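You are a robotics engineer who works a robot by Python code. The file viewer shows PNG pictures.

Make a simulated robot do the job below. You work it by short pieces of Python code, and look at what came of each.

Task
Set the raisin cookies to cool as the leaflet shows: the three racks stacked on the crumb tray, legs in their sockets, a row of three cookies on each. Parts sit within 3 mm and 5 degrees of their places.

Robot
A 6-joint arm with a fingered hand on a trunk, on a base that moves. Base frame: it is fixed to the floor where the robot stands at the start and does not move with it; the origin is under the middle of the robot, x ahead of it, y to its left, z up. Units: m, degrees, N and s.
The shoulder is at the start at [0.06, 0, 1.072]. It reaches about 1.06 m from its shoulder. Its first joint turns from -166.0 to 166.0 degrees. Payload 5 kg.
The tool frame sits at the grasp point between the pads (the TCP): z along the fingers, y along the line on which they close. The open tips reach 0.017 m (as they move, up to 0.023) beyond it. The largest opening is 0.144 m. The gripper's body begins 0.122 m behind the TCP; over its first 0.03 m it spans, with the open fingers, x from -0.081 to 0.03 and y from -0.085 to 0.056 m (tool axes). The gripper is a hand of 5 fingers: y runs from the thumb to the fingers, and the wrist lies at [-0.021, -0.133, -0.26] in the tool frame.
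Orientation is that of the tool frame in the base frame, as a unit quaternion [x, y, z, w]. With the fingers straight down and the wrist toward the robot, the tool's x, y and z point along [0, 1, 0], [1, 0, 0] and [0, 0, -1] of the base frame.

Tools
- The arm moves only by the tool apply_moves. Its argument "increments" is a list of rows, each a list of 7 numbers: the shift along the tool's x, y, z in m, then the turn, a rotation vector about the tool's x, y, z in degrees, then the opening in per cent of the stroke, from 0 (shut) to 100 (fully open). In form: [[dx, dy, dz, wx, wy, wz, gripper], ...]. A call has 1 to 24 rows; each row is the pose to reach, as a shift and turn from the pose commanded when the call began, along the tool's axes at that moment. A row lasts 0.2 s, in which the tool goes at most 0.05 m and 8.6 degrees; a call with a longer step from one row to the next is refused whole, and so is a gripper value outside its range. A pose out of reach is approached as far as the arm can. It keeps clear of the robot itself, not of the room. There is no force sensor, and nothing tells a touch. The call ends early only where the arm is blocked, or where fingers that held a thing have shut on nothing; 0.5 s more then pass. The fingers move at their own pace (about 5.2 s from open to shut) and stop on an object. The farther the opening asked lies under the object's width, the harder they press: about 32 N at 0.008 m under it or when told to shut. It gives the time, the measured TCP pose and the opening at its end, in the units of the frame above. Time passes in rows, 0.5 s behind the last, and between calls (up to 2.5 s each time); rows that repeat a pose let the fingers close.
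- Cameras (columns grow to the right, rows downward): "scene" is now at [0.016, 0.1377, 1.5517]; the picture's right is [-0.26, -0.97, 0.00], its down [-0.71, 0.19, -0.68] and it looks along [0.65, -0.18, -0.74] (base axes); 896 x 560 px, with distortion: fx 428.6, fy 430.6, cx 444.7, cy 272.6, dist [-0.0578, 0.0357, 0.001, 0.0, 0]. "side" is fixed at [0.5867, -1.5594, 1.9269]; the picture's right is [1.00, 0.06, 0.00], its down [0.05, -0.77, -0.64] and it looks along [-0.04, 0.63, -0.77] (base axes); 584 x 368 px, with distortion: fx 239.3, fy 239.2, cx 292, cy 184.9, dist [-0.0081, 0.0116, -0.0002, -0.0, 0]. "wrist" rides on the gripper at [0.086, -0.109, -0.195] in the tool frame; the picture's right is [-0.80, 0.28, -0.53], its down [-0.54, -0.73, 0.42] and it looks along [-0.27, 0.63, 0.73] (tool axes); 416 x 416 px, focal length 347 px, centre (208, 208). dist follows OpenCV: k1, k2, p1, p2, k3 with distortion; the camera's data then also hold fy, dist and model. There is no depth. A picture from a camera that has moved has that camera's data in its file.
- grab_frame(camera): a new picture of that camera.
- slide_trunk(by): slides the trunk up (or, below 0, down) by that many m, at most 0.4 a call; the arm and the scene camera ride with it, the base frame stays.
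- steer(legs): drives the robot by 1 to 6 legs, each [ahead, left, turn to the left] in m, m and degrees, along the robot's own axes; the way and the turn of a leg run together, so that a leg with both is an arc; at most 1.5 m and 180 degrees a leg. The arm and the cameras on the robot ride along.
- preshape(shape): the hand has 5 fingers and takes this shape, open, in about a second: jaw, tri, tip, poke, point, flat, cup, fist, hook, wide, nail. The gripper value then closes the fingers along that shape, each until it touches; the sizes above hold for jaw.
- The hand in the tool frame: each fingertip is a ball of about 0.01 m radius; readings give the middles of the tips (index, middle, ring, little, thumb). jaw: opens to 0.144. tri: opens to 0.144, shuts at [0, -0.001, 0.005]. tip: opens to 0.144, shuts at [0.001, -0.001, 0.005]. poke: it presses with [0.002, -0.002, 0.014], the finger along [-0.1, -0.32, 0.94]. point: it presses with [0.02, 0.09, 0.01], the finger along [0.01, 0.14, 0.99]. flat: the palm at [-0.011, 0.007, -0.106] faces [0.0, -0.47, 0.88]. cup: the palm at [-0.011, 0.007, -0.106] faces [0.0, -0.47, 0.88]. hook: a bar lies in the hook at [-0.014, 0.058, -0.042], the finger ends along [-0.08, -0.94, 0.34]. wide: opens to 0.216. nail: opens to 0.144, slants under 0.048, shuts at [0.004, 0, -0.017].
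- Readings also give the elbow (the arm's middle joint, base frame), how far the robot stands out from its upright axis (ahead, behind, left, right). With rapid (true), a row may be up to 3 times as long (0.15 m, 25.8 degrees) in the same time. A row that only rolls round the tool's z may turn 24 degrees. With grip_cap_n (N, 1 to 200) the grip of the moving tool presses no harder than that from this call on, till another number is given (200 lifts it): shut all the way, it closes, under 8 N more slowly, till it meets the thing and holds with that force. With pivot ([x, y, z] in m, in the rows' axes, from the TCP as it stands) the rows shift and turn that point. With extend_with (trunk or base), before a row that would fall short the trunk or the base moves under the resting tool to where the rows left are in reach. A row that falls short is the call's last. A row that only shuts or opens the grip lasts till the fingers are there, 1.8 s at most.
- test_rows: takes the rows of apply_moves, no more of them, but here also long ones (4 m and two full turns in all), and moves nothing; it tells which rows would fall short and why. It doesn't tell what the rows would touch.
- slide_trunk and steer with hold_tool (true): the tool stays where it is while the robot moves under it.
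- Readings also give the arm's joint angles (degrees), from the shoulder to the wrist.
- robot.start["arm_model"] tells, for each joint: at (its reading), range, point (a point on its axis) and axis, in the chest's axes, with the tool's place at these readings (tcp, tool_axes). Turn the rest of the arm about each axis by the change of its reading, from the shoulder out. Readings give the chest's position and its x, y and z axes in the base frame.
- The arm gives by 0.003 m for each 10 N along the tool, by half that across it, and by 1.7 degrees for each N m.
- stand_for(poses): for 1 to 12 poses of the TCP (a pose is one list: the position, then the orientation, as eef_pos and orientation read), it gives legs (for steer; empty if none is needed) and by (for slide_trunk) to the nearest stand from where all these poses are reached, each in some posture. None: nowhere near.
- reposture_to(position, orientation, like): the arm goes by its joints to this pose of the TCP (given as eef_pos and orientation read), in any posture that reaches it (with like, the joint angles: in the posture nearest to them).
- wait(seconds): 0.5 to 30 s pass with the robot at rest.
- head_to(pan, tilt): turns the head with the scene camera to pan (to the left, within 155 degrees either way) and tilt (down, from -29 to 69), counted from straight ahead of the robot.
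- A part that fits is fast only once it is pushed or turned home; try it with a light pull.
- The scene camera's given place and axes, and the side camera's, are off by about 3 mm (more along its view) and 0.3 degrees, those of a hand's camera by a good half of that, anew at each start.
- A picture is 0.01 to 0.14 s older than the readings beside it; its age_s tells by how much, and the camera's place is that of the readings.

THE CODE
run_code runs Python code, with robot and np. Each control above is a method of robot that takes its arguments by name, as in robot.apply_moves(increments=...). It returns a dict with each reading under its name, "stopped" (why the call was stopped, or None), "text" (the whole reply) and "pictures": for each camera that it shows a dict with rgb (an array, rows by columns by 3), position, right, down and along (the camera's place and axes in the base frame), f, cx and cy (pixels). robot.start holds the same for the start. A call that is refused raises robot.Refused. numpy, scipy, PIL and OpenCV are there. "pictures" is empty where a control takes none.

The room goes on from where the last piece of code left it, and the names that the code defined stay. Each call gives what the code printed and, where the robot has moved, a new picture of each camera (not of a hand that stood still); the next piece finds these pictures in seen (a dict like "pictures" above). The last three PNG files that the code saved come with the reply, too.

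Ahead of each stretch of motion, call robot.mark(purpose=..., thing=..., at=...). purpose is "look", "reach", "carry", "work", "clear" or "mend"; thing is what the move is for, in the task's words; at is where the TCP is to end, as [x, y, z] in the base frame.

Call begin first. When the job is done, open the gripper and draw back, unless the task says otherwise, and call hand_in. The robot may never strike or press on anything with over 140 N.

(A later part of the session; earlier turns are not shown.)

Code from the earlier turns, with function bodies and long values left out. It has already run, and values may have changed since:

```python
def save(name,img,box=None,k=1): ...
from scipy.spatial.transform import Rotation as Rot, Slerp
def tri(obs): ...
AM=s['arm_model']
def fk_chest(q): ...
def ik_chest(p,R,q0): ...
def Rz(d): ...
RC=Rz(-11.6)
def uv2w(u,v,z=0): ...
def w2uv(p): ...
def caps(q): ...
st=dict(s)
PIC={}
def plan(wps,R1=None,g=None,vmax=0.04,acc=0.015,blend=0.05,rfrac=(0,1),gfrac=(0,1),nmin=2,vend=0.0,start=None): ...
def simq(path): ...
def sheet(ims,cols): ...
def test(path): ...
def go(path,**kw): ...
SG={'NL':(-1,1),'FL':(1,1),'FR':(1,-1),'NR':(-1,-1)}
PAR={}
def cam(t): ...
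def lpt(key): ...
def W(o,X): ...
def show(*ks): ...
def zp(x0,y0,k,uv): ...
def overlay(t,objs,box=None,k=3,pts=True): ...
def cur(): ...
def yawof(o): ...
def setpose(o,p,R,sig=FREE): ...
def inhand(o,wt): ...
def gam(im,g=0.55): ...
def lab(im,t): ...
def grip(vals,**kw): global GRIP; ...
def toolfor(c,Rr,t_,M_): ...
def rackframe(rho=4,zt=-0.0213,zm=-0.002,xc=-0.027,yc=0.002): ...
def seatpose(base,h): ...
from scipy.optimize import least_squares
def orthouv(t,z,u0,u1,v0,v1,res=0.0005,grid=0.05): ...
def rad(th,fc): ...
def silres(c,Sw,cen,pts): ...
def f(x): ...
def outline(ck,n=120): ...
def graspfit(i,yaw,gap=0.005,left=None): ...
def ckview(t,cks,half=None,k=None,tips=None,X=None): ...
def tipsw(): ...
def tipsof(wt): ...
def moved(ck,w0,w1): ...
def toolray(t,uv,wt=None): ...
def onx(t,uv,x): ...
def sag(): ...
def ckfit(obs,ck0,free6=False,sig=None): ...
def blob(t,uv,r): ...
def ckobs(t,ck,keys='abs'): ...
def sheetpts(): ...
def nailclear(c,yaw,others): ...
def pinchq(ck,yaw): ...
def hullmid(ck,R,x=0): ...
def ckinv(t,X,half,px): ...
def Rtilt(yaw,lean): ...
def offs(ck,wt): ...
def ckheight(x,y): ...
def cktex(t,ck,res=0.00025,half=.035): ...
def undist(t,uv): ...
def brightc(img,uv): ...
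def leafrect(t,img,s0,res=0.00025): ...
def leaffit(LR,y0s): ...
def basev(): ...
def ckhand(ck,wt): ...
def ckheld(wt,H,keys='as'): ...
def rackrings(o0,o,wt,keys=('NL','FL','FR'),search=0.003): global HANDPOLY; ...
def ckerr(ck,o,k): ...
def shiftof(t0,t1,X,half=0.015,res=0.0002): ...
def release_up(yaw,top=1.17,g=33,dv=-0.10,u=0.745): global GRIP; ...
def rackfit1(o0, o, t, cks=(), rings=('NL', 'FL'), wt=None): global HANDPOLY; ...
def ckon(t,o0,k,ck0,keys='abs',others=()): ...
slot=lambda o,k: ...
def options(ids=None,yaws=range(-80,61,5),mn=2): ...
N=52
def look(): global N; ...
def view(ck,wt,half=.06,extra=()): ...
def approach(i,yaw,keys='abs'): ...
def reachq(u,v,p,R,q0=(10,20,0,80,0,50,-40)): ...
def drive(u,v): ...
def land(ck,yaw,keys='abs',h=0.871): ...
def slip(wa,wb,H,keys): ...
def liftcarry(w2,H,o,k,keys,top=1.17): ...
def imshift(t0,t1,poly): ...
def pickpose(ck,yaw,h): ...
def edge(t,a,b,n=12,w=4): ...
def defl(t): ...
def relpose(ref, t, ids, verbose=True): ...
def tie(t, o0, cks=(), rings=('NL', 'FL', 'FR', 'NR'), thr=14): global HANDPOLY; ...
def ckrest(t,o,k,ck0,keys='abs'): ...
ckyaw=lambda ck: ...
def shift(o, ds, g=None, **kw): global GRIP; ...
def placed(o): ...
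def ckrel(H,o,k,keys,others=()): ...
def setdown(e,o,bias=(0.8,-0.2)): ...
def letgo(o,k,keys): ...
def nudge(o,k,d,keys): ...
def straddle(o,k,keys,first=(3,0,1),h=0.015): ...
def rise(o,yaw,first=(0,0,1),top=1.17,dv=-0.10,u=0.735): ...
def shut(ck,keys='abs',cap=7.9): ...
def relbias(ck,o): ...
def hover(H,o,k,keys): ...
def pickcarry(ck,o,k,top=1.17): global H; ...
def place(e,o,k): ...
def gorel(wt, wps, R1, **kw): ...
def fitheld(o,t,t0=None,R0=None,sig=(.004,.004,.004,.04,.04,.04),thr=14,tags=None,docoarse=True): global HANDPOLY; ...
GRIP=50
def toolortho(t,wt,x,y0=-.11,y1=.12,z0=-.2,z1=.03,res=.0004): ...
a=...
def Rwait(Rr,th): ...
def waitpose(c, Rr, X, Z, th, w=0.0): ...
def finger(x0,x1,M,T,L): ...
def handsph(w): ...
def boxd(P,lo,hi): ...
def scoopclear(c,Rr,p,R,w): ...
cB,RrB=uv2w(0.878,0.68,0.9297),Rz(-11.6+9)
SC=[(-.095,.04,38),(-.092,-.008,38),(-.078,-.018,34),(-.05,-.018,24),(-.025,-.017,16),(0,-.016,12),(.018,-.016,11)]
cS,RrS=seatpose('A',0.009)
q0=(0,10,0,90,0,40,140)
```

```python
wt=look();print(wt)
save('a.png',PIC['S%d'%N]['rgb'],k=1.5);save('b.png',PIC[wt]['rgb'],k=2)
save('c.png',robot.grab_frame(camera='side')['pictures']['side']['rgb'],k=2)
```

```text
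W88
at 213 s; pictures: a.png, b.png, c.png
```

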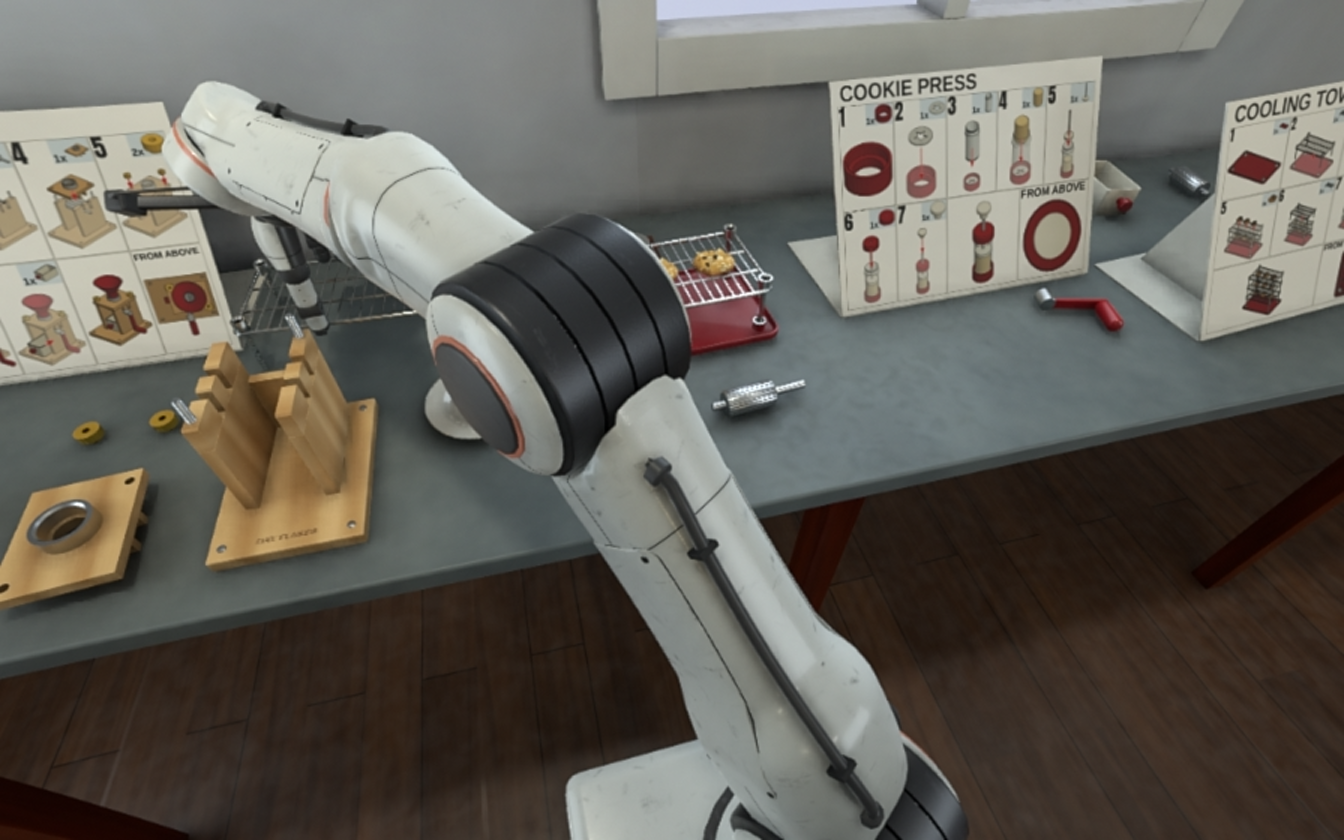

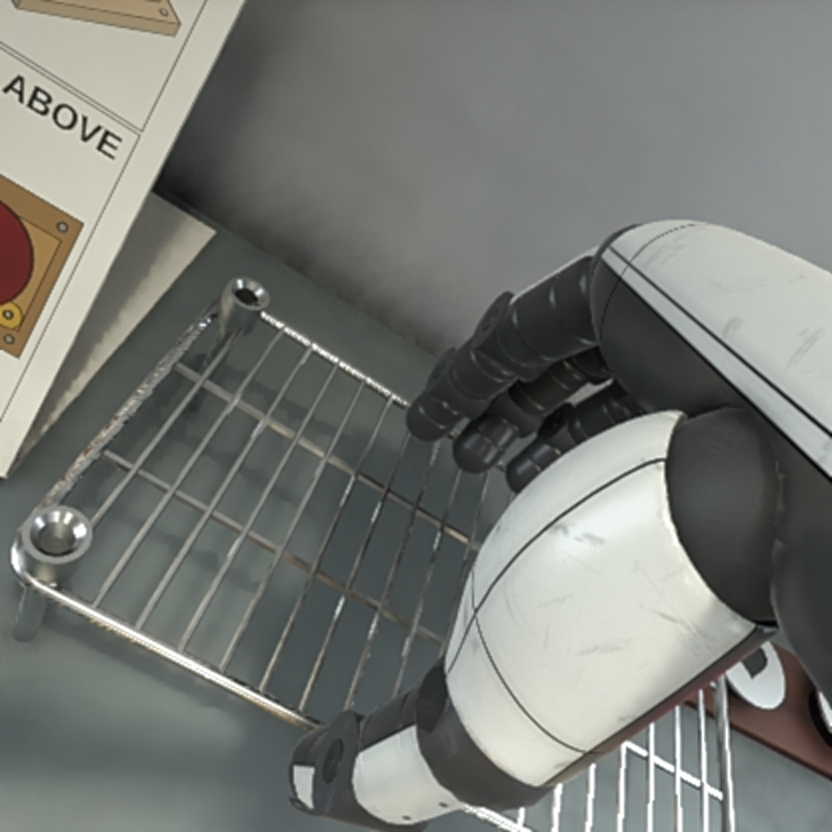

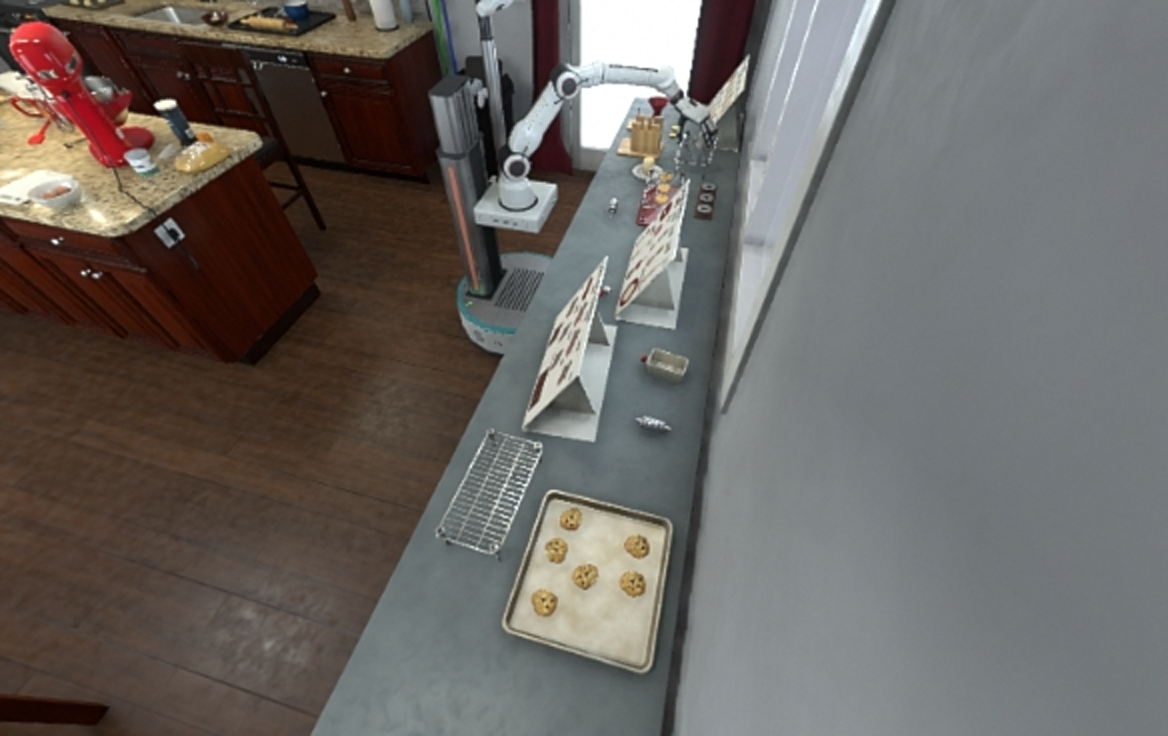

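```python
show('o_B');print(w2uv(PAR['o_B'][:3]))
GT,GM,ph=rackframe(rho=5,zt=-0.014,zm=-0.0015);print(GT,GM,ph)
pg,Rg=toolfor(PAR['o_B'][:3],Rz(yawof('B')),GT,GM);print(pg,Rg,(pg-cur()[0])*1000)
cB=uv2w(0.878,0.68,0.9297);RrB=Rz(-2.6)
pe,Re=toolfor(cB,RrB,GT,GM);print(pe,w2uv(pe))
for n in SG:
    print(n,w2uv(cB+RrB@lpt(('foot',n))).round(3),w2uv(W('B',lpt(('foot',n)))).round(3))
print('far extent of hand',w2uv(pe+Re@[0,0.136,-0.03]),w2uv(pe+Re@[-0.07,0.125,-0.05]))
print(list(PIC)[:200])
save('a.png',overlay('W88',['B'],k=2,pts=False))
```

```text
o_B [956.93 535.72 929.7    0.     0.   -14.3 ] +- [ 0.  0.  0.  0.  0. -0.]
[0.8297 0.7172 0.9297]
[-0.0273  0.0029 -0.0114] [[-0.0086  0.9962  0.0867]
 [ 0.9951  0.      0.0989]
 [ 0.0985  0.0872 -0.9913]] 5.676211792986591
[0.962  0.5635 0.9204] [[ 0.2377  0.9643  0.117 ]
 [ 0.9675 -0.2458  0.0601]
 [ 0.0867  0.0989 -0.9913]] [ 13.0021  -4.8928 -27.8338]
[0.9961 0.5178 0.9204] [0.8717 0.7076 0.9204]
NL [0.798 0.795 0.861] [0.775 0.846 0.861]
FL [0.919 0.814 0.861] [0.897 0.84  0.861]
FR [0.958 0.565 0.861] [0.885 0.588 0.861]
NR [0.837 0.546 0.861] [0.763 0.594 0.861]
far extent of hand [1.0028 0.7257 0.9636] [1.0018 0.6532 0.9763]
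['S0', 'W0', 'D0', 'S1', 'W1', 'S2', 'W2', 'S3', 'W3', 'S4', 'W4', 'D4', 'S5', 'W5', 'S6', 'W6', 'D6', 'S7', 'W7', 'S8', 'W8', 'S9', 'W9', 'S10', 'W10', 'W11a', 'S11', 'W11', 'S12', 'W12', 'S13', 'W13', 'S14', 'W14', 'S15', 'W15', 'D15', 'S16', 'W16', 'S17', 'W17', 'S18', 'W18', 'D18', 'S19', 'W19', 'S20', 'W20', 'S21', 'W21', 'S22', 'W22', 'S23', 'W23', 'S24', 'W24', 'S25', 'W25', 'S26', 'W26', 'D26', 'S27', 'W27', 'S28', 'W28', 'D28', 'S29', 'W29', 'D29', 'S30', 'W30', 'D30', 'S31', 'W31', 'D31', 'S32', 'W32', 'D32', 'S33', 'W33', 'S34', 'W34', 'D34', 'S35', 'W35', 'S36', 'W36', 'D36', 'S37', 'W37', 'S38', 'W38', 'S39', 'W39', 'S40', 'W40', 'D40', 'S41', 'W41', 'D41', 'S42', 'W42', 'S43', 'W43', 'S44', 'W44', 'S45', 'W45', 'D45', 'S46', 'W46', 'S47', 'W47', 'S48', 'W48', 'S49', 'W49', 'S50', 'W50', 'S51', 'W51', 'S52', 'W52', 'S53', 'W53', 'S54', 'W54', 'S55', 'W55', 'S56', 'W56', 'S57', 'W57', 'S58', 'W58', 'S59', 'W59', 'S60', 'W60', 'S61', 'W61', 'S62', 'W62', 'S63', 'W63', 'S64', 'W64', 'S65', 'W65', 'S66', 'W66', 'S67', 'W67', 'S68', 'W68', 'S69', 'W69', 'S70', 'W70', 'S71', 'W71', 'S72', 'W72', 'S73', 'W73', 'S74', 'W74', 'S75', 'W75', 'S76', 'W76', 'S77', 'W77', 'S78', 'W78', 'S79', 'W79', 'S80', 'W80', 'S81', 'W81', 'S82', 'W82', 'S83', 'W83', 'S84', 'W84', 'S85', 'W85', 'S86', 'W86', 'S87', 'W87', 'S88', 'W88']
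at 213 s; pictures: a.png
```

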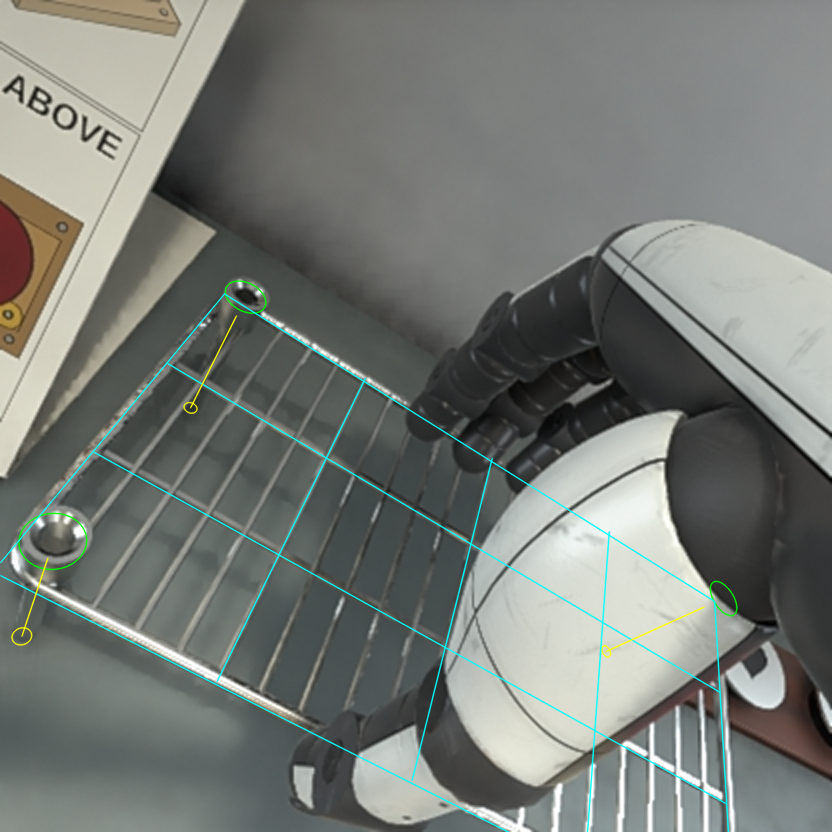

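```python
ims=[]
for t in ['S0','S1','S2','S3']:
    ims.append(lab(gam(orthouv(t,0.865,0.42,1.06,0.15,0.98,res=0.0012),.7),t))
save('a.png',np.vstack([np.hstack(ims[:2]),np.hstack(ims[2:])]))
print([(t,w2uv(PIC[t]['position']).round(2).tolist()) for t in PIC if t[0]=='S'][:16])
```

```text
[('S0', [-0.01, 0.14, 1.55]), ('S1', [0.09, 0.3, 1.55]), ('S2', [0.09, 0.3, 1.43]), ('S3', [0.09, 0.3, 1.43]), ('S4', [0.09, 0.3, 1.43]), ('S5', [0.09, 0.3, 1.43]), ('S6', [0.09, 0.3, 1.43]), ('S7', [0.09, 0.3, 1.43]), ('S8', [0.09, 0.3, 1.43]), ('S9', [0.09, 0.3, 1.43]), ('S10', [0.09, 0.3, 1.43]), ('S11', [0.09, 0.3, 1.43]), ('S12', [0.09, 0.3, 1.43]), ('S13', [0.09, 0.3, 1.43]), ('S14', [0.09, 0.3, 1.43]), ('S15', [0.09, 0.3, 1.43])]
at 213 s; pictures: a.png
```

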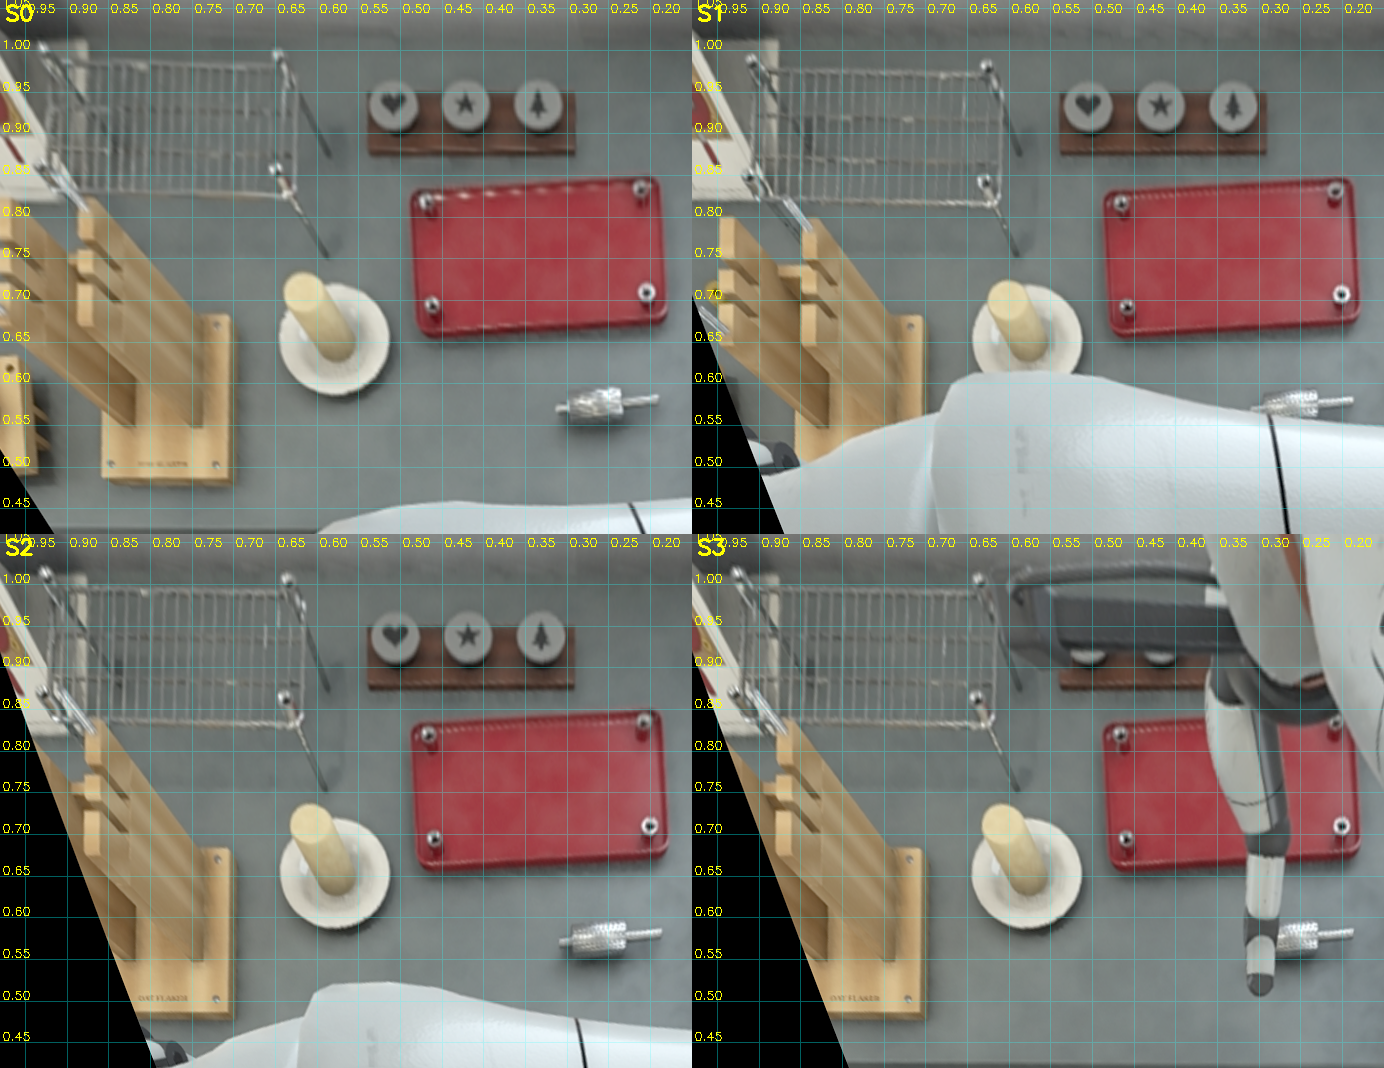

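```python
robot.mark(purpose='mend',thing='second rack',at=pg.tolist())
p0,R0=cur();pa=np.r_[pg[:2],p0[2]-0.002]
path=[]
for f in np.linspace(0,1,8)[1:]:
    s=f*f*(3-2*f);path.append((p0+(pa-p0)*s,R0@Rot.from_rotvec(Rot.from_matrix(R0.T@Rg).as_rotvec()*s).as_matrix(),76))
for s in(.2,.55,.85,1): path.append((pa+(pg-pa)*s,Rg,76))
r=go(path);wt=look();print(st['fingertips'])
save('a.png',overlay(wt,['B'],k=2,pts=False))
```

```text
t 215.4 rows 11 pos [0.9635, 0.5629, 0.9208] err mm [ 0.6 -1.8  0.6] rot err [-0.17 -0.09 -0.22] w 0.1643 q [-32.2, 36.3, 0.0, 66.0, -43.0, 49.5, 39.9] chest [0.1331, 0.3398, 0.9512]
[[0.0085, 0.0916, -0.0014], [-0.0158, 0.0918, -0.0007], [-0.0388, 0.0933, -0.006], [-0.0606, 0.0894, -0.0325], [0.0, -0.0937, -0.0029]]
at 215 s; pictures: scene, wrist, side, a.png
```

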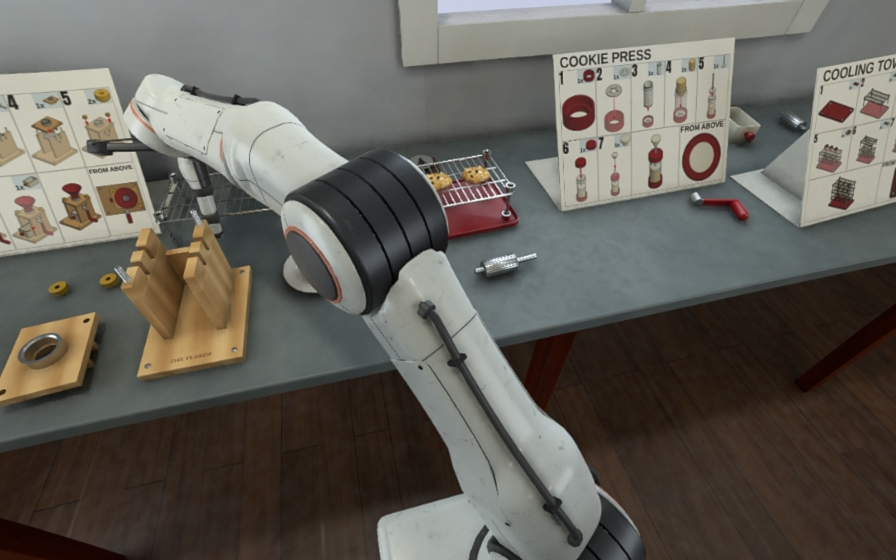

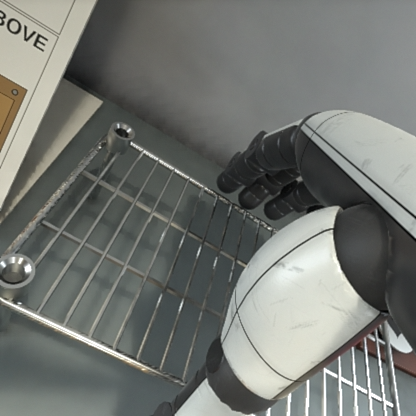

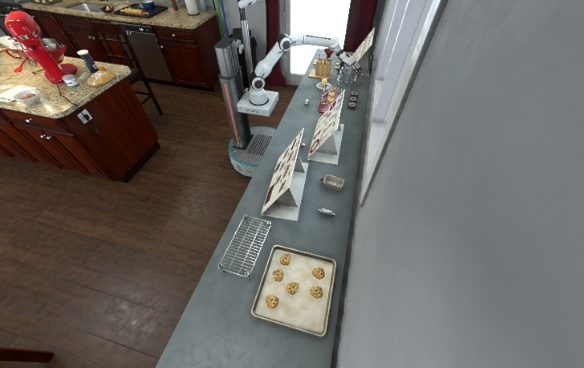

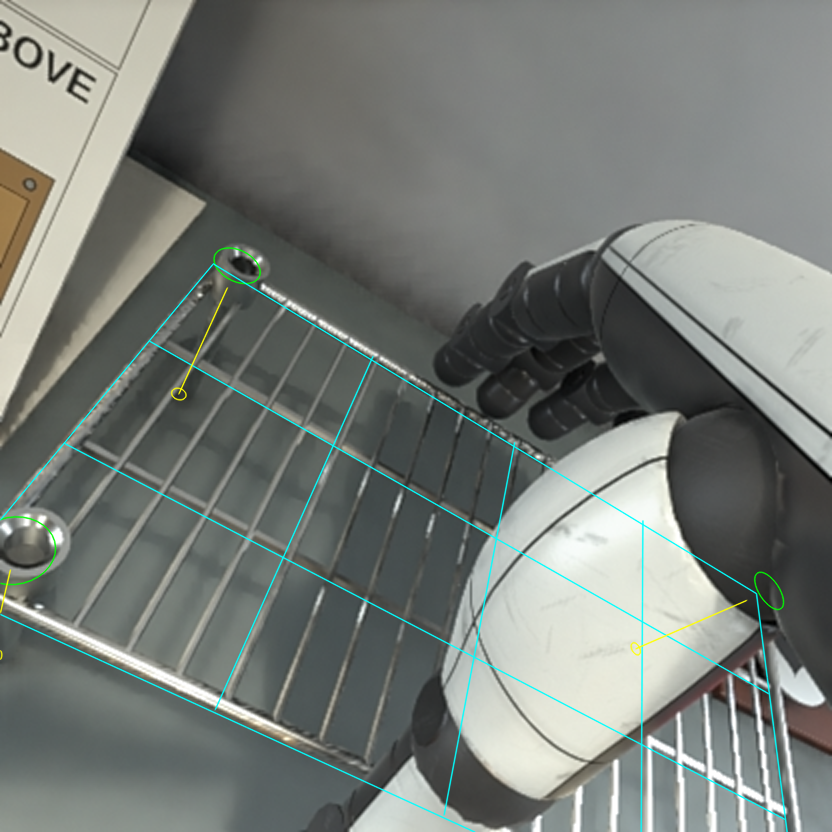

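```python
r=grip([68,64,60,55,50],grip_cap_n=5)
wt=look();t0,R0=inhand('B',wt);fitheld('Bh',wt,t0,R0)
save('a.png',overlay(wt,['Bh'],k=2,pts=False))
```

```text
t 217.7 None w 0.1355 [[0.0089, 0.0802, 0.0053], [-0.0165, 0.0815, 0.0058], [-0.0392, 0.0803, 0.0], [-0.061, 0.0753, -0.0248], [0.0001, -0.0863, 0.002]]
36 med res 0.46
o_Bh [955.8  534.44 928.39   0.26   0.22 -13.8 ] +- [0.22 0.07 0.53 0.26 0.18 0.08]
Bh thumb [-69.9 -11.9] index [69.2  3.8] middle [69.5  1.8] ring [69.7 -0.1] feet z [0.8608, 0.8604, 0.8592, 0.8597]
in hand [-27.5   0.2  -8.7] [ 6.14 -4.77 -0.34]
at 218 s; pictures: scene, wrist, side, a.png
```

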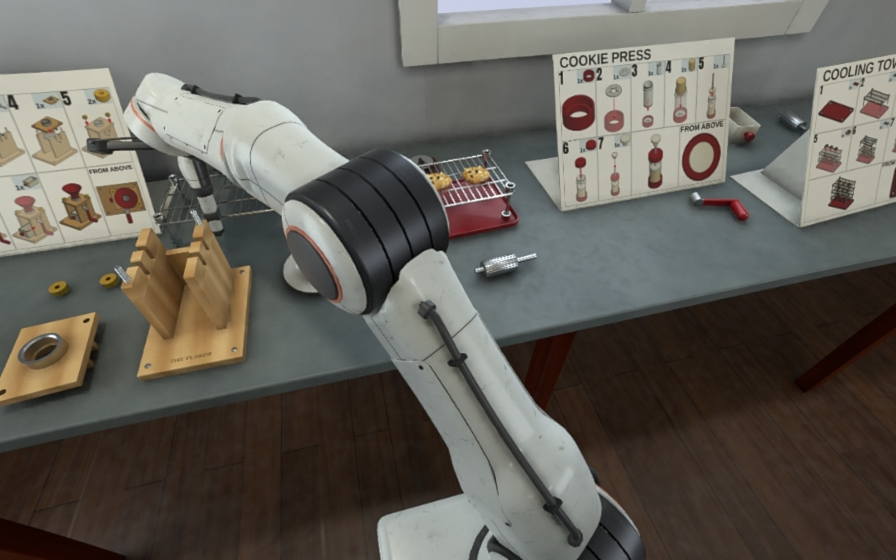

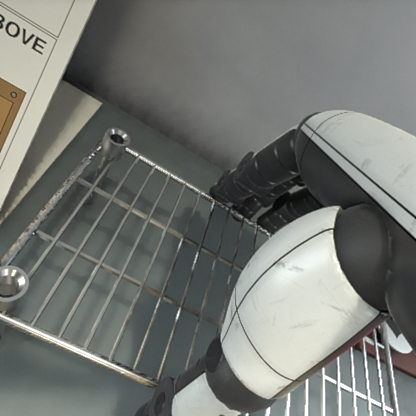

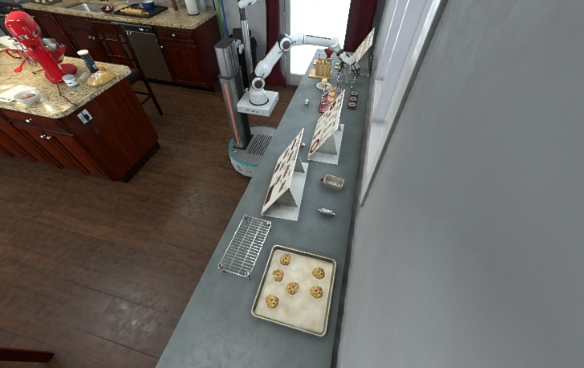

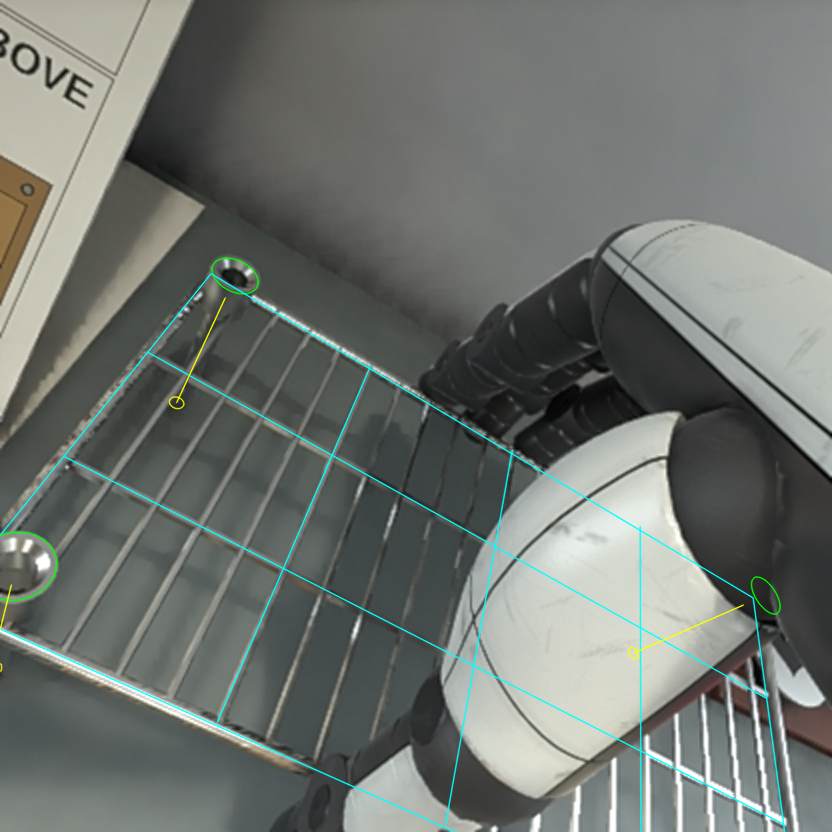

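```python
p0,R0=cur();c0=PAR['o_Bh'][:3].copy();Q=Rz(-2.6-yawof('Bh'));pe=np.r_[cB[:2],c0[2]]+Q@(p0-c0);Re=Q@R0
robot.mark(purpose='mend',thing='second rack',at=pe.tolist())
path=plan([pe],Re,vmax=0.009,acc=0.004);print(len(path))
r=go(path);t0,R0_=inhand('Bh',wt);wt=look();fitheld('Bh',wt,t0,R0_);print(w2uv(PAR['o_Bh'][:3]))
save('a.png',overlay(wt,['Bh'],k=2,pts=False))
```

```text
10
t 220.1 rows 10 pos [0.9979, 0.517, 0.9194] err mm [-1.3  0.7 -1.1] rot err [0.14 0.28 0.03] w 0.1371 q [-24.6, 39.2, 0.0, 61.3, -23.1, 43.6, 13.5] chest [0.133, 0.3396, 0.9512]
35 med res 0.56
o_Bh [995.56 490.08 929.22   0.11   0.6   -3.05] +- [0.23 0.06 0.55 0.25 0.2  0.08]
Bh thumb [-69.4 -13.8] index [69.7  2.2] middle [69.8 -0. ] ring [69.9 -2.1] feet z [0.8618, 0.8605, 0.86, 0.8613]
in hand [-27.5   0.5 -10.7] [ 6.21 -5.07  0.13]
[0.8767 0.6803 0.9292]
at 220 s; pictures: scene, wrist, side, a.png
```

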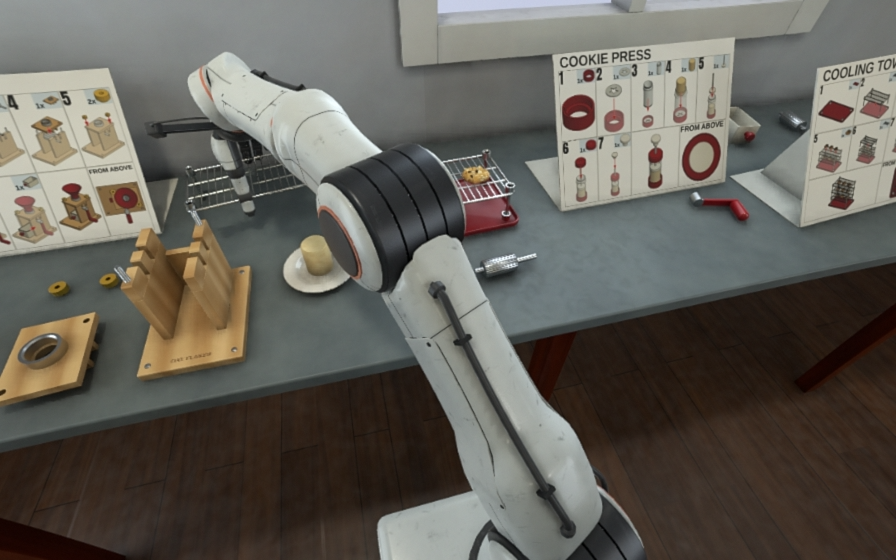

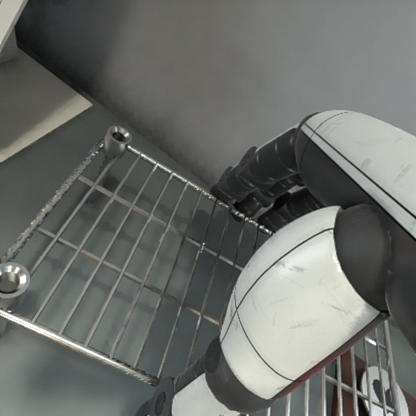

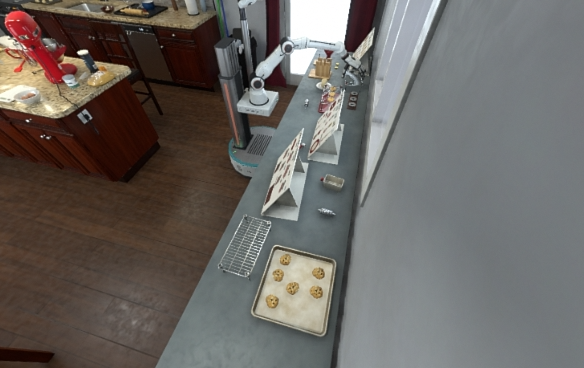

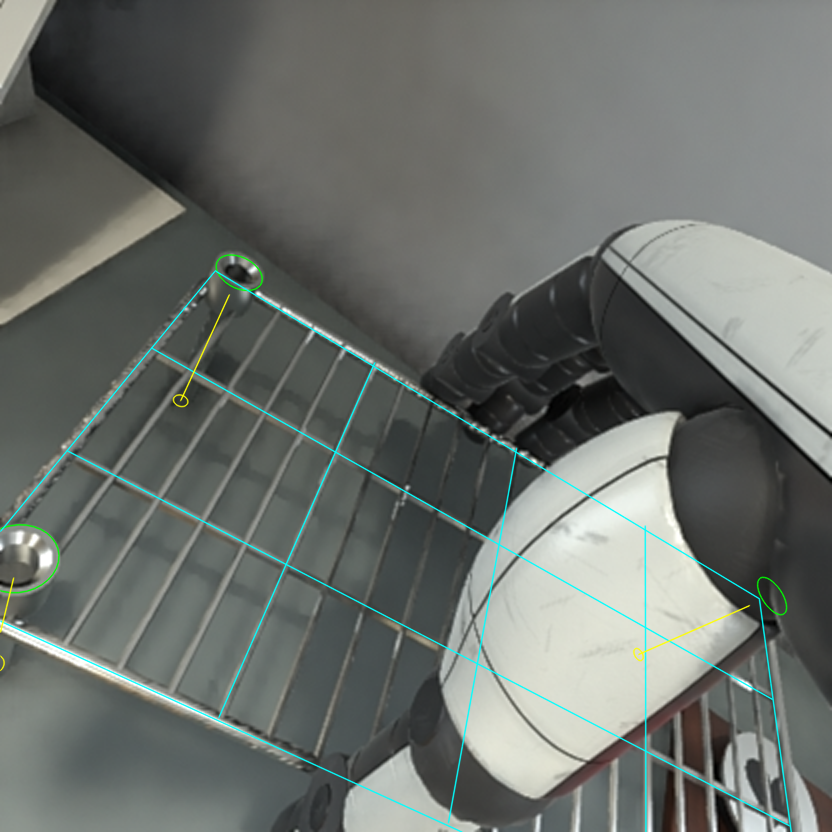

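```python
cB=np.r_[PAR['o_Bh'][:2],0.9297];RrB=Rz(yawof('Bh'));setpose('B',cB,RrB)
SC=[(-.095,.04,38),(-.092,-.008,38),(-.078,-.020,34),(-.05,-.022,24),(-.025,-.021,17),(0,-.021,14),(.018,-.021,13)]
for X,Z,th in SC:
    p,R=waitpose(cB,RrB,X,Z,th,0.022);print(X,Z,th,w2uv(p).round(3),scoopclear(cB,RrB,p,R,0.022))
for th in(9,11,13,15,18,21):
    p,R=waitpose(cB,RrB,0.018,-0.0105,th,0.0);print('shut',th,scoopclear(cB,RrB,p,R,0.0))
print(AM['range'])
print(st['text'])
```

```text
-0.095 0.04 38 [0.794 0.644 0.99 ] {'counter': 94, 'fingers': 37, 'thumb': 64, 'dough': 72, 'plate': 87, 'stand': 23}
-0.092 -0.008 38 [0.797 0.645 0.942] {'counter': 46, 'fingers': 11, 'thumb': 16, 'dough': 42, 'plate': 47, 'stand': 18}
-0.078 -0.02 34 [0.81  0.646 0.93 ] {'counter': 30, 'fingers': 9, 'thumb': 5, 'dough': 34, 'plate': 43, 'stand': 21}
-0.05 -0.022 24 [0.834 0.65  0.929] {'counter': 18, 'fingers': 2, 'thumb': 7, 'dough': 38, 'plate': 45, 'stand': 33}
-0.025 -0.021 17 [0.856 0.653 0.931] {'counter': 13, 'fingers': 4, 'thumb': 9, 'dough': 55, 'plate': 43, 'stand': 44}
0 -0.021 14 [0.879 0.657 0.931] {'counter': 10, 'fingers': 5, 'thumb': 10, 'dough': 75, 'plate': 55, 'stand': 55}
0.018 -0.021 13 [0.897 0.66  0.931] {'counter': 9, 'fingers': -3, 'thumb': 10, 'dough': 90, 'plate': 68, 'stand': 59}
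shut 9 {'counter': 14, 'fingers': 0, 'thumb': -1, 'dough': 83, 'plate': 62, 'stand': 48}
shut 11 {'counter': 16, 'fingers': -2, 'thumb': -1, 'dough': 86, 'plate': 63, 'stand': 53}
shut 13 {'counter': 18, 'fingers': -5, 'thumb': -1, 'dough': 88, 'plate': 66, 'stand': 58}
shut 15 {'counter': 20, 'fingers': -8, 'thumb': -1, 'dough': 90, 'plate': 68, 'stand': 63}
shut 18 {'counter': 22, 'fingers': -12, 'thumb': -1, 'dough': 93, 'plate': 72, 'stand': 72}
shut 21 {'counter': 25, 'fingers': -12, 'thumb': -2, 'dough': 94, 'plate': 76, 'stand': 81}
[[-164.0, 164.0], [-84.0, 118.0], [0.0, 0.0], [2.0, 147.0], [-164.0, 164.0], [-164.0, 164.0], [-172.0, 172.0]]
t: 220.1
eef_pos: [0.9979, 0.517, 0.9194]
orientation: [0.724, 0.687, 0.066, 0.004]
grip_width: 0.1371
shape: wide
fingertips: [[0.0078, 0.0823, 0.0039], [-0.0165, 0.0815, 0.0058], [-0.0392, 0.0803, 0.0], [-0.061, 0.0753, -0.0248], [0.0005, -0.0851, 0.0024]]
joint angles: [-24.6, 39.2, 0.0, 61.3, -23.1, 43.6, 13.5]
elbow: [0.4364, 0.3837, 1.2005]
joints allow a turn about the tool's z of: [50.0, -60.0]
trunk travel left (down, up): [-0.361, 0.229]
robot x, y, heading: [0.1274, 0.3392, -11.3]
stands out: [0.921, 0.319, 0.408, 0.319]
chest position: [0.133, 0.3396, 0.9512]
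chest axes: [[0.9809, -0.1947, -0.0014], [0.1947, 0.9809, -0.0012], [0.0016, 0.0009, 1.0]]
head pan, tilt: [-14.9, 47.4]
at 220 s; pictures: none, as the robot has not moved
```

```python
cS,RS=seatpose('A',0.009)
poses={'start':waitpose(cB,RrB,-.095,.04,38,.02),'end':waitpose(cB,RrB,.018,-.0105,10),'lift':waitpose(cB+[0,0,.11],RrB,.018,-.0105,10),'hover':waitpose(cS,RS,.018,-.0105,10),'out':waitpose(cS-[0,0,.02],RS,-.09,-.02,25,.02)}
Cc=np.array(st['chest position']);Rb=np.array(st['chest axes']).T;camrel=Rb.T@(PIC['S%d'%N]['position']-Cc);print(camrel)
def segd(a,b,c,d):
    P=np.linspace(a,b,40);Qs=np.linspace(c,d,200);return np.linalg.norm(P[:,None]-Qs[None],axis=2).min()
def vis_from(u,v,z,q,pts):
    c=uv2w(u,v,z);cp=c+RC@camrel
    return [int(1000*min(segd(c+RC@a,c+RC@b,cp,P)-r for a,b,r in caps(q))) for P in pts]
def rq(u,v,z,p,R,q0):
    c=uv2w(u,v,z);q,e=ik_chest(RC.T@(p-c),RC.T@R,np.array(q0,float));return q,e
ringsA=[W('A',lpt(('ring',n))) for n in SG];print(list(SG))
for u,v,z in[(.06,.62,.951),(0,.62,.951),(.06,.55,.951),(0,.55,.951),(0,.5,.951),(.06,.62,1.1),(0,.62,1.1),(0,.55,1.1),(.06,.358,1.15)]:
    print(u,v,z);q=(0,10,0,90,0,40,140)
    for k,(p,R) in poses.items():
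        q,e=rq(u,v,z,p,R,q);print('   ',k,q.round(0),round(e,3),vis_from(u,v,z,q,ringsA) if k=='hover' else '')
```

```text
[0.0158 0.1348 0.4804]
['NL', 'FL', 'FR', 'NR']
0.06 0.62 0.951
    start [ -3.  16.   0.  82. -21.  78. 152.] 0.0 
    end [ -3.  21.   0.  98.   6.  22. 159.] 0.0 
    lift [ -3.  16.   0.  89.  -3.  38. 160.] 0.0 
    hover [ 36.  10.   0.  97.  26.  51. 105.] 0.0 [59, 76, -23, 0]
    out [ 40.   4.   0. 100.   4.  67. 109.] 0.0 
0 0.62 0.951
    start [ -3.  27.   0.  67. -23.  84. 150.] 0.0 
    end [ -3.  30.   0.  84.   3.  27. 159.] 0.0 
    lift [ -3.  26.   0.  75.  -4.  43. 159.] 0.0 
    hover [ 33.  18.   0.  87.  22.  51. 111.] 0.0 [67, 85, -32, -2]
    out [ 36.  11.   0.  91.   3.  66. 114.] 0.0 
0.06 0.55 0.951
    start [-10.  18.   0.  81. -23.  79. 160.] 0.0 
    end [ -9.  22.   0.  96.  -3.  22. 172.] 0.027 
    lift [-10.  17.   0.  87. -11.  38. 172.] 0.007 
    hover [ 30.   4.   0. 105.  24.  45. 113.] 0.0 [62, 75, -34, 3]
    out [ 33.  -3.   0. 108.   3.  63. 118.] 0.0 
0 0.55 0.951
    start [ -9.  29.   0.  65. -25.  85. 156.] 0.0 
    end [ -9.  31.   0.  82.  -6.  27. 172.] 0.013 
    lift [ -9.  27.   0.  73. -12.  43. 170.] 0.0 
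    hover [ 26.  13.   0.  94.  21.  45. 119.] 0.0 [69, 82, -43, 0]
    out [ 29.   5.   0.  99.   1.  62. 123.] 0.0 
0 0.5 0.951
    start [-14.  31.   0.  62. -26.  86. 160.] 0.0 
    end [-12.  32.   0.  80.  -5.  29. 172.] 0.063 
    lift [-13.  29.   0.  69. -14.  46. 172.] 0.035 
    hover [ 21.   9.   0.  98.  19.  41. 127.] 0.0 [70, 82, -42, 2]
    out [ 24.   2.   0. 103.  -0.  60. 130.] 0.0 
0.06 0.62 1.1
    start [ -3.  22.   0.  96. -13.  55. 159.] 0.0 
    end [ -3.  33.   0. 103.  72.   5. 102.] 0.0 
    lift [ -3.  23.   0. 100.  11.  17. 157.] 0.0 
    hover [ 36.  19.   0. 108.  50.  36.  85.] 0.0 [64, 84, -10, -9]
    out [ 40.  11.   0. 113.  19.  45. 103.] 0.0 
0 0.62 1.1
    start [ -3.  31.   0.  82. -14.  60. 157.] 0.0 
    end [ -3.  41.   0.  89.  28.   9. 144.] 0.0 
    lift [ -3.  32.   0.  86.   7.  22. 158.] 0.0 
    hover [33. 26.  0. 98. 44. 35. 94.] 0.0 [69, 89, -20, -1]
    out [ 36.  18.   0. 104.  16.  45. 110.] 0.0 
0 0.55 1.1
    start [ -9.  32.   0.  80. -17.  61. 164.] 0.0 
    end [ -9.  42.   0.  88.   4.   9. 172.] 0.017 
    lift [ -9.  33.   0.  85.  -3.  22. 172.] 0.017 
    hover [ 26.  21.   0. 105.  47.  28.  98.] 0.0 [72, 87, -31, 1]
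    out [ 29.  13.   0. 111.  16.  40. 118.] 0.0 
0.06 0.358 1.15
    start [-24.  37.   0.  80. -13.  60. 172.] 0.153 
    end [-28.  48.   0.  86. 115. -17.  87.] 0.0 
    lift [-28.  38.   0.  85. 145. -24.  60.] 0.0 
    hover [  5.  12.   0. 127. 106.   7.  64.] 0.0 [76, 80, -41, 1]
    out [  6.   1.   0. 134.  10.  20. 152.] 0.0
at 220 s; pictures: none, as the robot has not moved
```

```python
def fkw(q):
    c=np.array(st['chest position']);Rb=np.array(st['chest axes']).T;p,R,_=fk_chest(q);return c+Rb@p,Rb@R
def ikw(p,R,q0):
    c=np.array(st['chest position']);Rb=np.array(st['chest axes']).T;return ik_chest(Rb.T@(p-c),Rb.T@R,q0)
sm=lambda x:(lambda x:x*x*(3-2*x))(np.clip(x,0,1))
def trap(x,a=.2):
    x=np.clip(x,0,1);v=1/(1-a);return np.where(x<a,v*x*x/2/a,np.where(x>1-a,1-v*(1-x)**2/2/a,v*(x-a/2)))
def steps(path,start=None):
    P=[start or cur()]+[x[:2] for x in path]
    return round(max(np.linalg.norm(a[0]-b[0]) for a,b in zip(P[:-1],P[1:])),4),round(max(np.degrees(np.linalg.norm(Rot.from_matrix(a[1].T@b[1]).as_rotvec())) for a,b in zip(P[:-1],P[1:])),1)
def roomclear(p,R,w):
    S,nf=handsph(w);P=S[:,:3]@R.T+p;r=S[:,3];U=P@RC
    d=dict(wall=(1.02-U[:,0]-r).min(),oat=(boxd(U,[.81,.881,.86],[1.02,1.3,1.13])-r).min(),stand=(boxd(U,[.5,.726,.86],[.662,.83,1.032])-r).min(),low=(P[:,2]-r).min()-.861)
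    return {k:int(v*1000) for k,v in d.items()}
p0,R0=cur();q0=np.array(st['joint angles'])
for dy in(0,8,15):
    pb,Rb_=waitpose(cB,RrB,-.085,.16,42,.02);Rb_=Rz(dy)@Rb_;qb,e=ikw(pb,Rb_,(-25,20,0,70,-30,90,160));print(dy,qb.round(0),e)
pb,Rb_=waitpose(cB,RrB,-.085,.16,42,.02);Rb_=Rz(5)@Rb_;qb,e=ikw(pb,Rb_,(-25,20,0,70,-30,90,160));qa,e=ikw(p0,R0,q0)
n=30;path=[]
for t in np.arange(1,n+1)/n:
    f=float(trap((t-.13)/.87,.18));R=fkw(qa+(qb-qa)*f)[1]
    p=p0+(pb-p0)*[sm((t-.1)/.6),sm((t-.1)/.6),sm(t/.45)];g=74+(9-74)*np.clip((t-.15)/.8,0,1);path.append((p,R,g))
print(steps(path));Q_=simq(path)
for (p,R,g),q in list(zip(path,Q_))[::2]: print(w2uv(p).round(3),round(g),roomclear(p,R,g*.00216),q)
print(test(path)['text'])
```

```text
0 [-27.  50.   0.  12. -54. 135. 146.] 0.029165238752961776
8 [-25.  50.   0.  12. -53. 136. 137.] 0.011632529617923425
15 [-24.  50.   0.  12. -52. 137. 129.] 0.0013936368546616576
(np.float64(0.0213), np.float64(8.6))
[0.873 0.708 0.924] 74 {'wall': 43, 'oat': 119, 'stand': 85, 'low': 39} [-25.  39.   0.  61. -23.  44.  13.   0.]
[0.873 0.708 0.945] 74 {'wall': 43, 'oat': 119, 'stand': 101, 'low': 60} [-25.  39.   0.  59. -24.  47.  12.   0.]
[0.871 0.706 0.979] 73 {'wall': 46, 'oat': 126, 'stand': 105, 'low': 95} [-25.  38.   0.  55. -24.  53.  10.   0.]
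[0.864 0.7   1.02 ] 67 {'wall': 58, 'oat': 147, 'stand': 102, 'low': 139} [-24.  38.   0.  49. -26.  62.  12.   0.]
[0.855 0.692 1.06 ] 62 {'wall': 70, 'oat': 168, 'stand': 109, 'low': 178} [-24.  39.   0.  42. -30.  73.  20.   0.]
[0.845 0.682 1.092] 56 {'wall': 89, 'oat': 163, 'stand': 123, 'low': 199} [-23.  39.   0.  37. -34.  84.  30.   0.]
[0.833 0.672 1.108] 51 {'wall': 109, 'oat': 162, 'stand': 137, 'low': 206} [-23.  37.   0.  37. -37.  90.  43.   0.]
[0.823 0.662 1.109] 46 {'wall': 135, 'oat': 166, 'stand': 145, 'low': 200} [-23.  33.   0.  43. -38.  91.  58.   0.]
[0.814 0.654 1.109] 40 {'wall': 163, 'oat': 172, 'stand': 154, 'low': 196} [-23.  31.   0.  47. -39.  94.  73.   0.]
[0.807 0.648 1.109] 35 {'wall': 184, 'oat': 181, 'stand': 150, 'low': 196} [-24.  29.   0.  48. -40.  98.  88.   0.]
[0.805 0.646 1.109] 29 {'wall': 197, 'oat': 190, 'stand': 126, 'low': 198} [-25.  30.   0.  47. -42. 102. 103.   0.]
[0.805 0.646 1.109] 24 {'wall': 191, 'oat': 199, 'stand': 108, 'low': 202} [-25.  33.   0.  43. -43. 108. 117.   0.]
[0.805 0.646 1.109] 18 {'wall': 187, 'oat': 208, 'stand': 97, 'low': 207} [-26.  36.   0.  36. -45. 115. 131.   0.]
[0.805 0.646 1.109] 13 {'wall': 186, 'oat': 190, 'stand': 94, 'low': 212} [-26.  42.   0.  26. -47. 124. 140.   0.]
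[0.805 0.646 1.109] 9 {'wall': 188, 'oat': 181, 'stand': 97, 'low': 216} [-26.  48.   0.  14. -52. 134. 141.   0.]
every row is in reach
fingertips at the last pose, as now bent (base frame): [[0.868, 0.461, 1.043], [0.87, 0.485, 1.043], [0.865, 0.508, 1.047], [0.849, 0.529, 1.067], [0.976, 0.473, 1.171]]
at 220 s; pictures: scene, wrist, side
```

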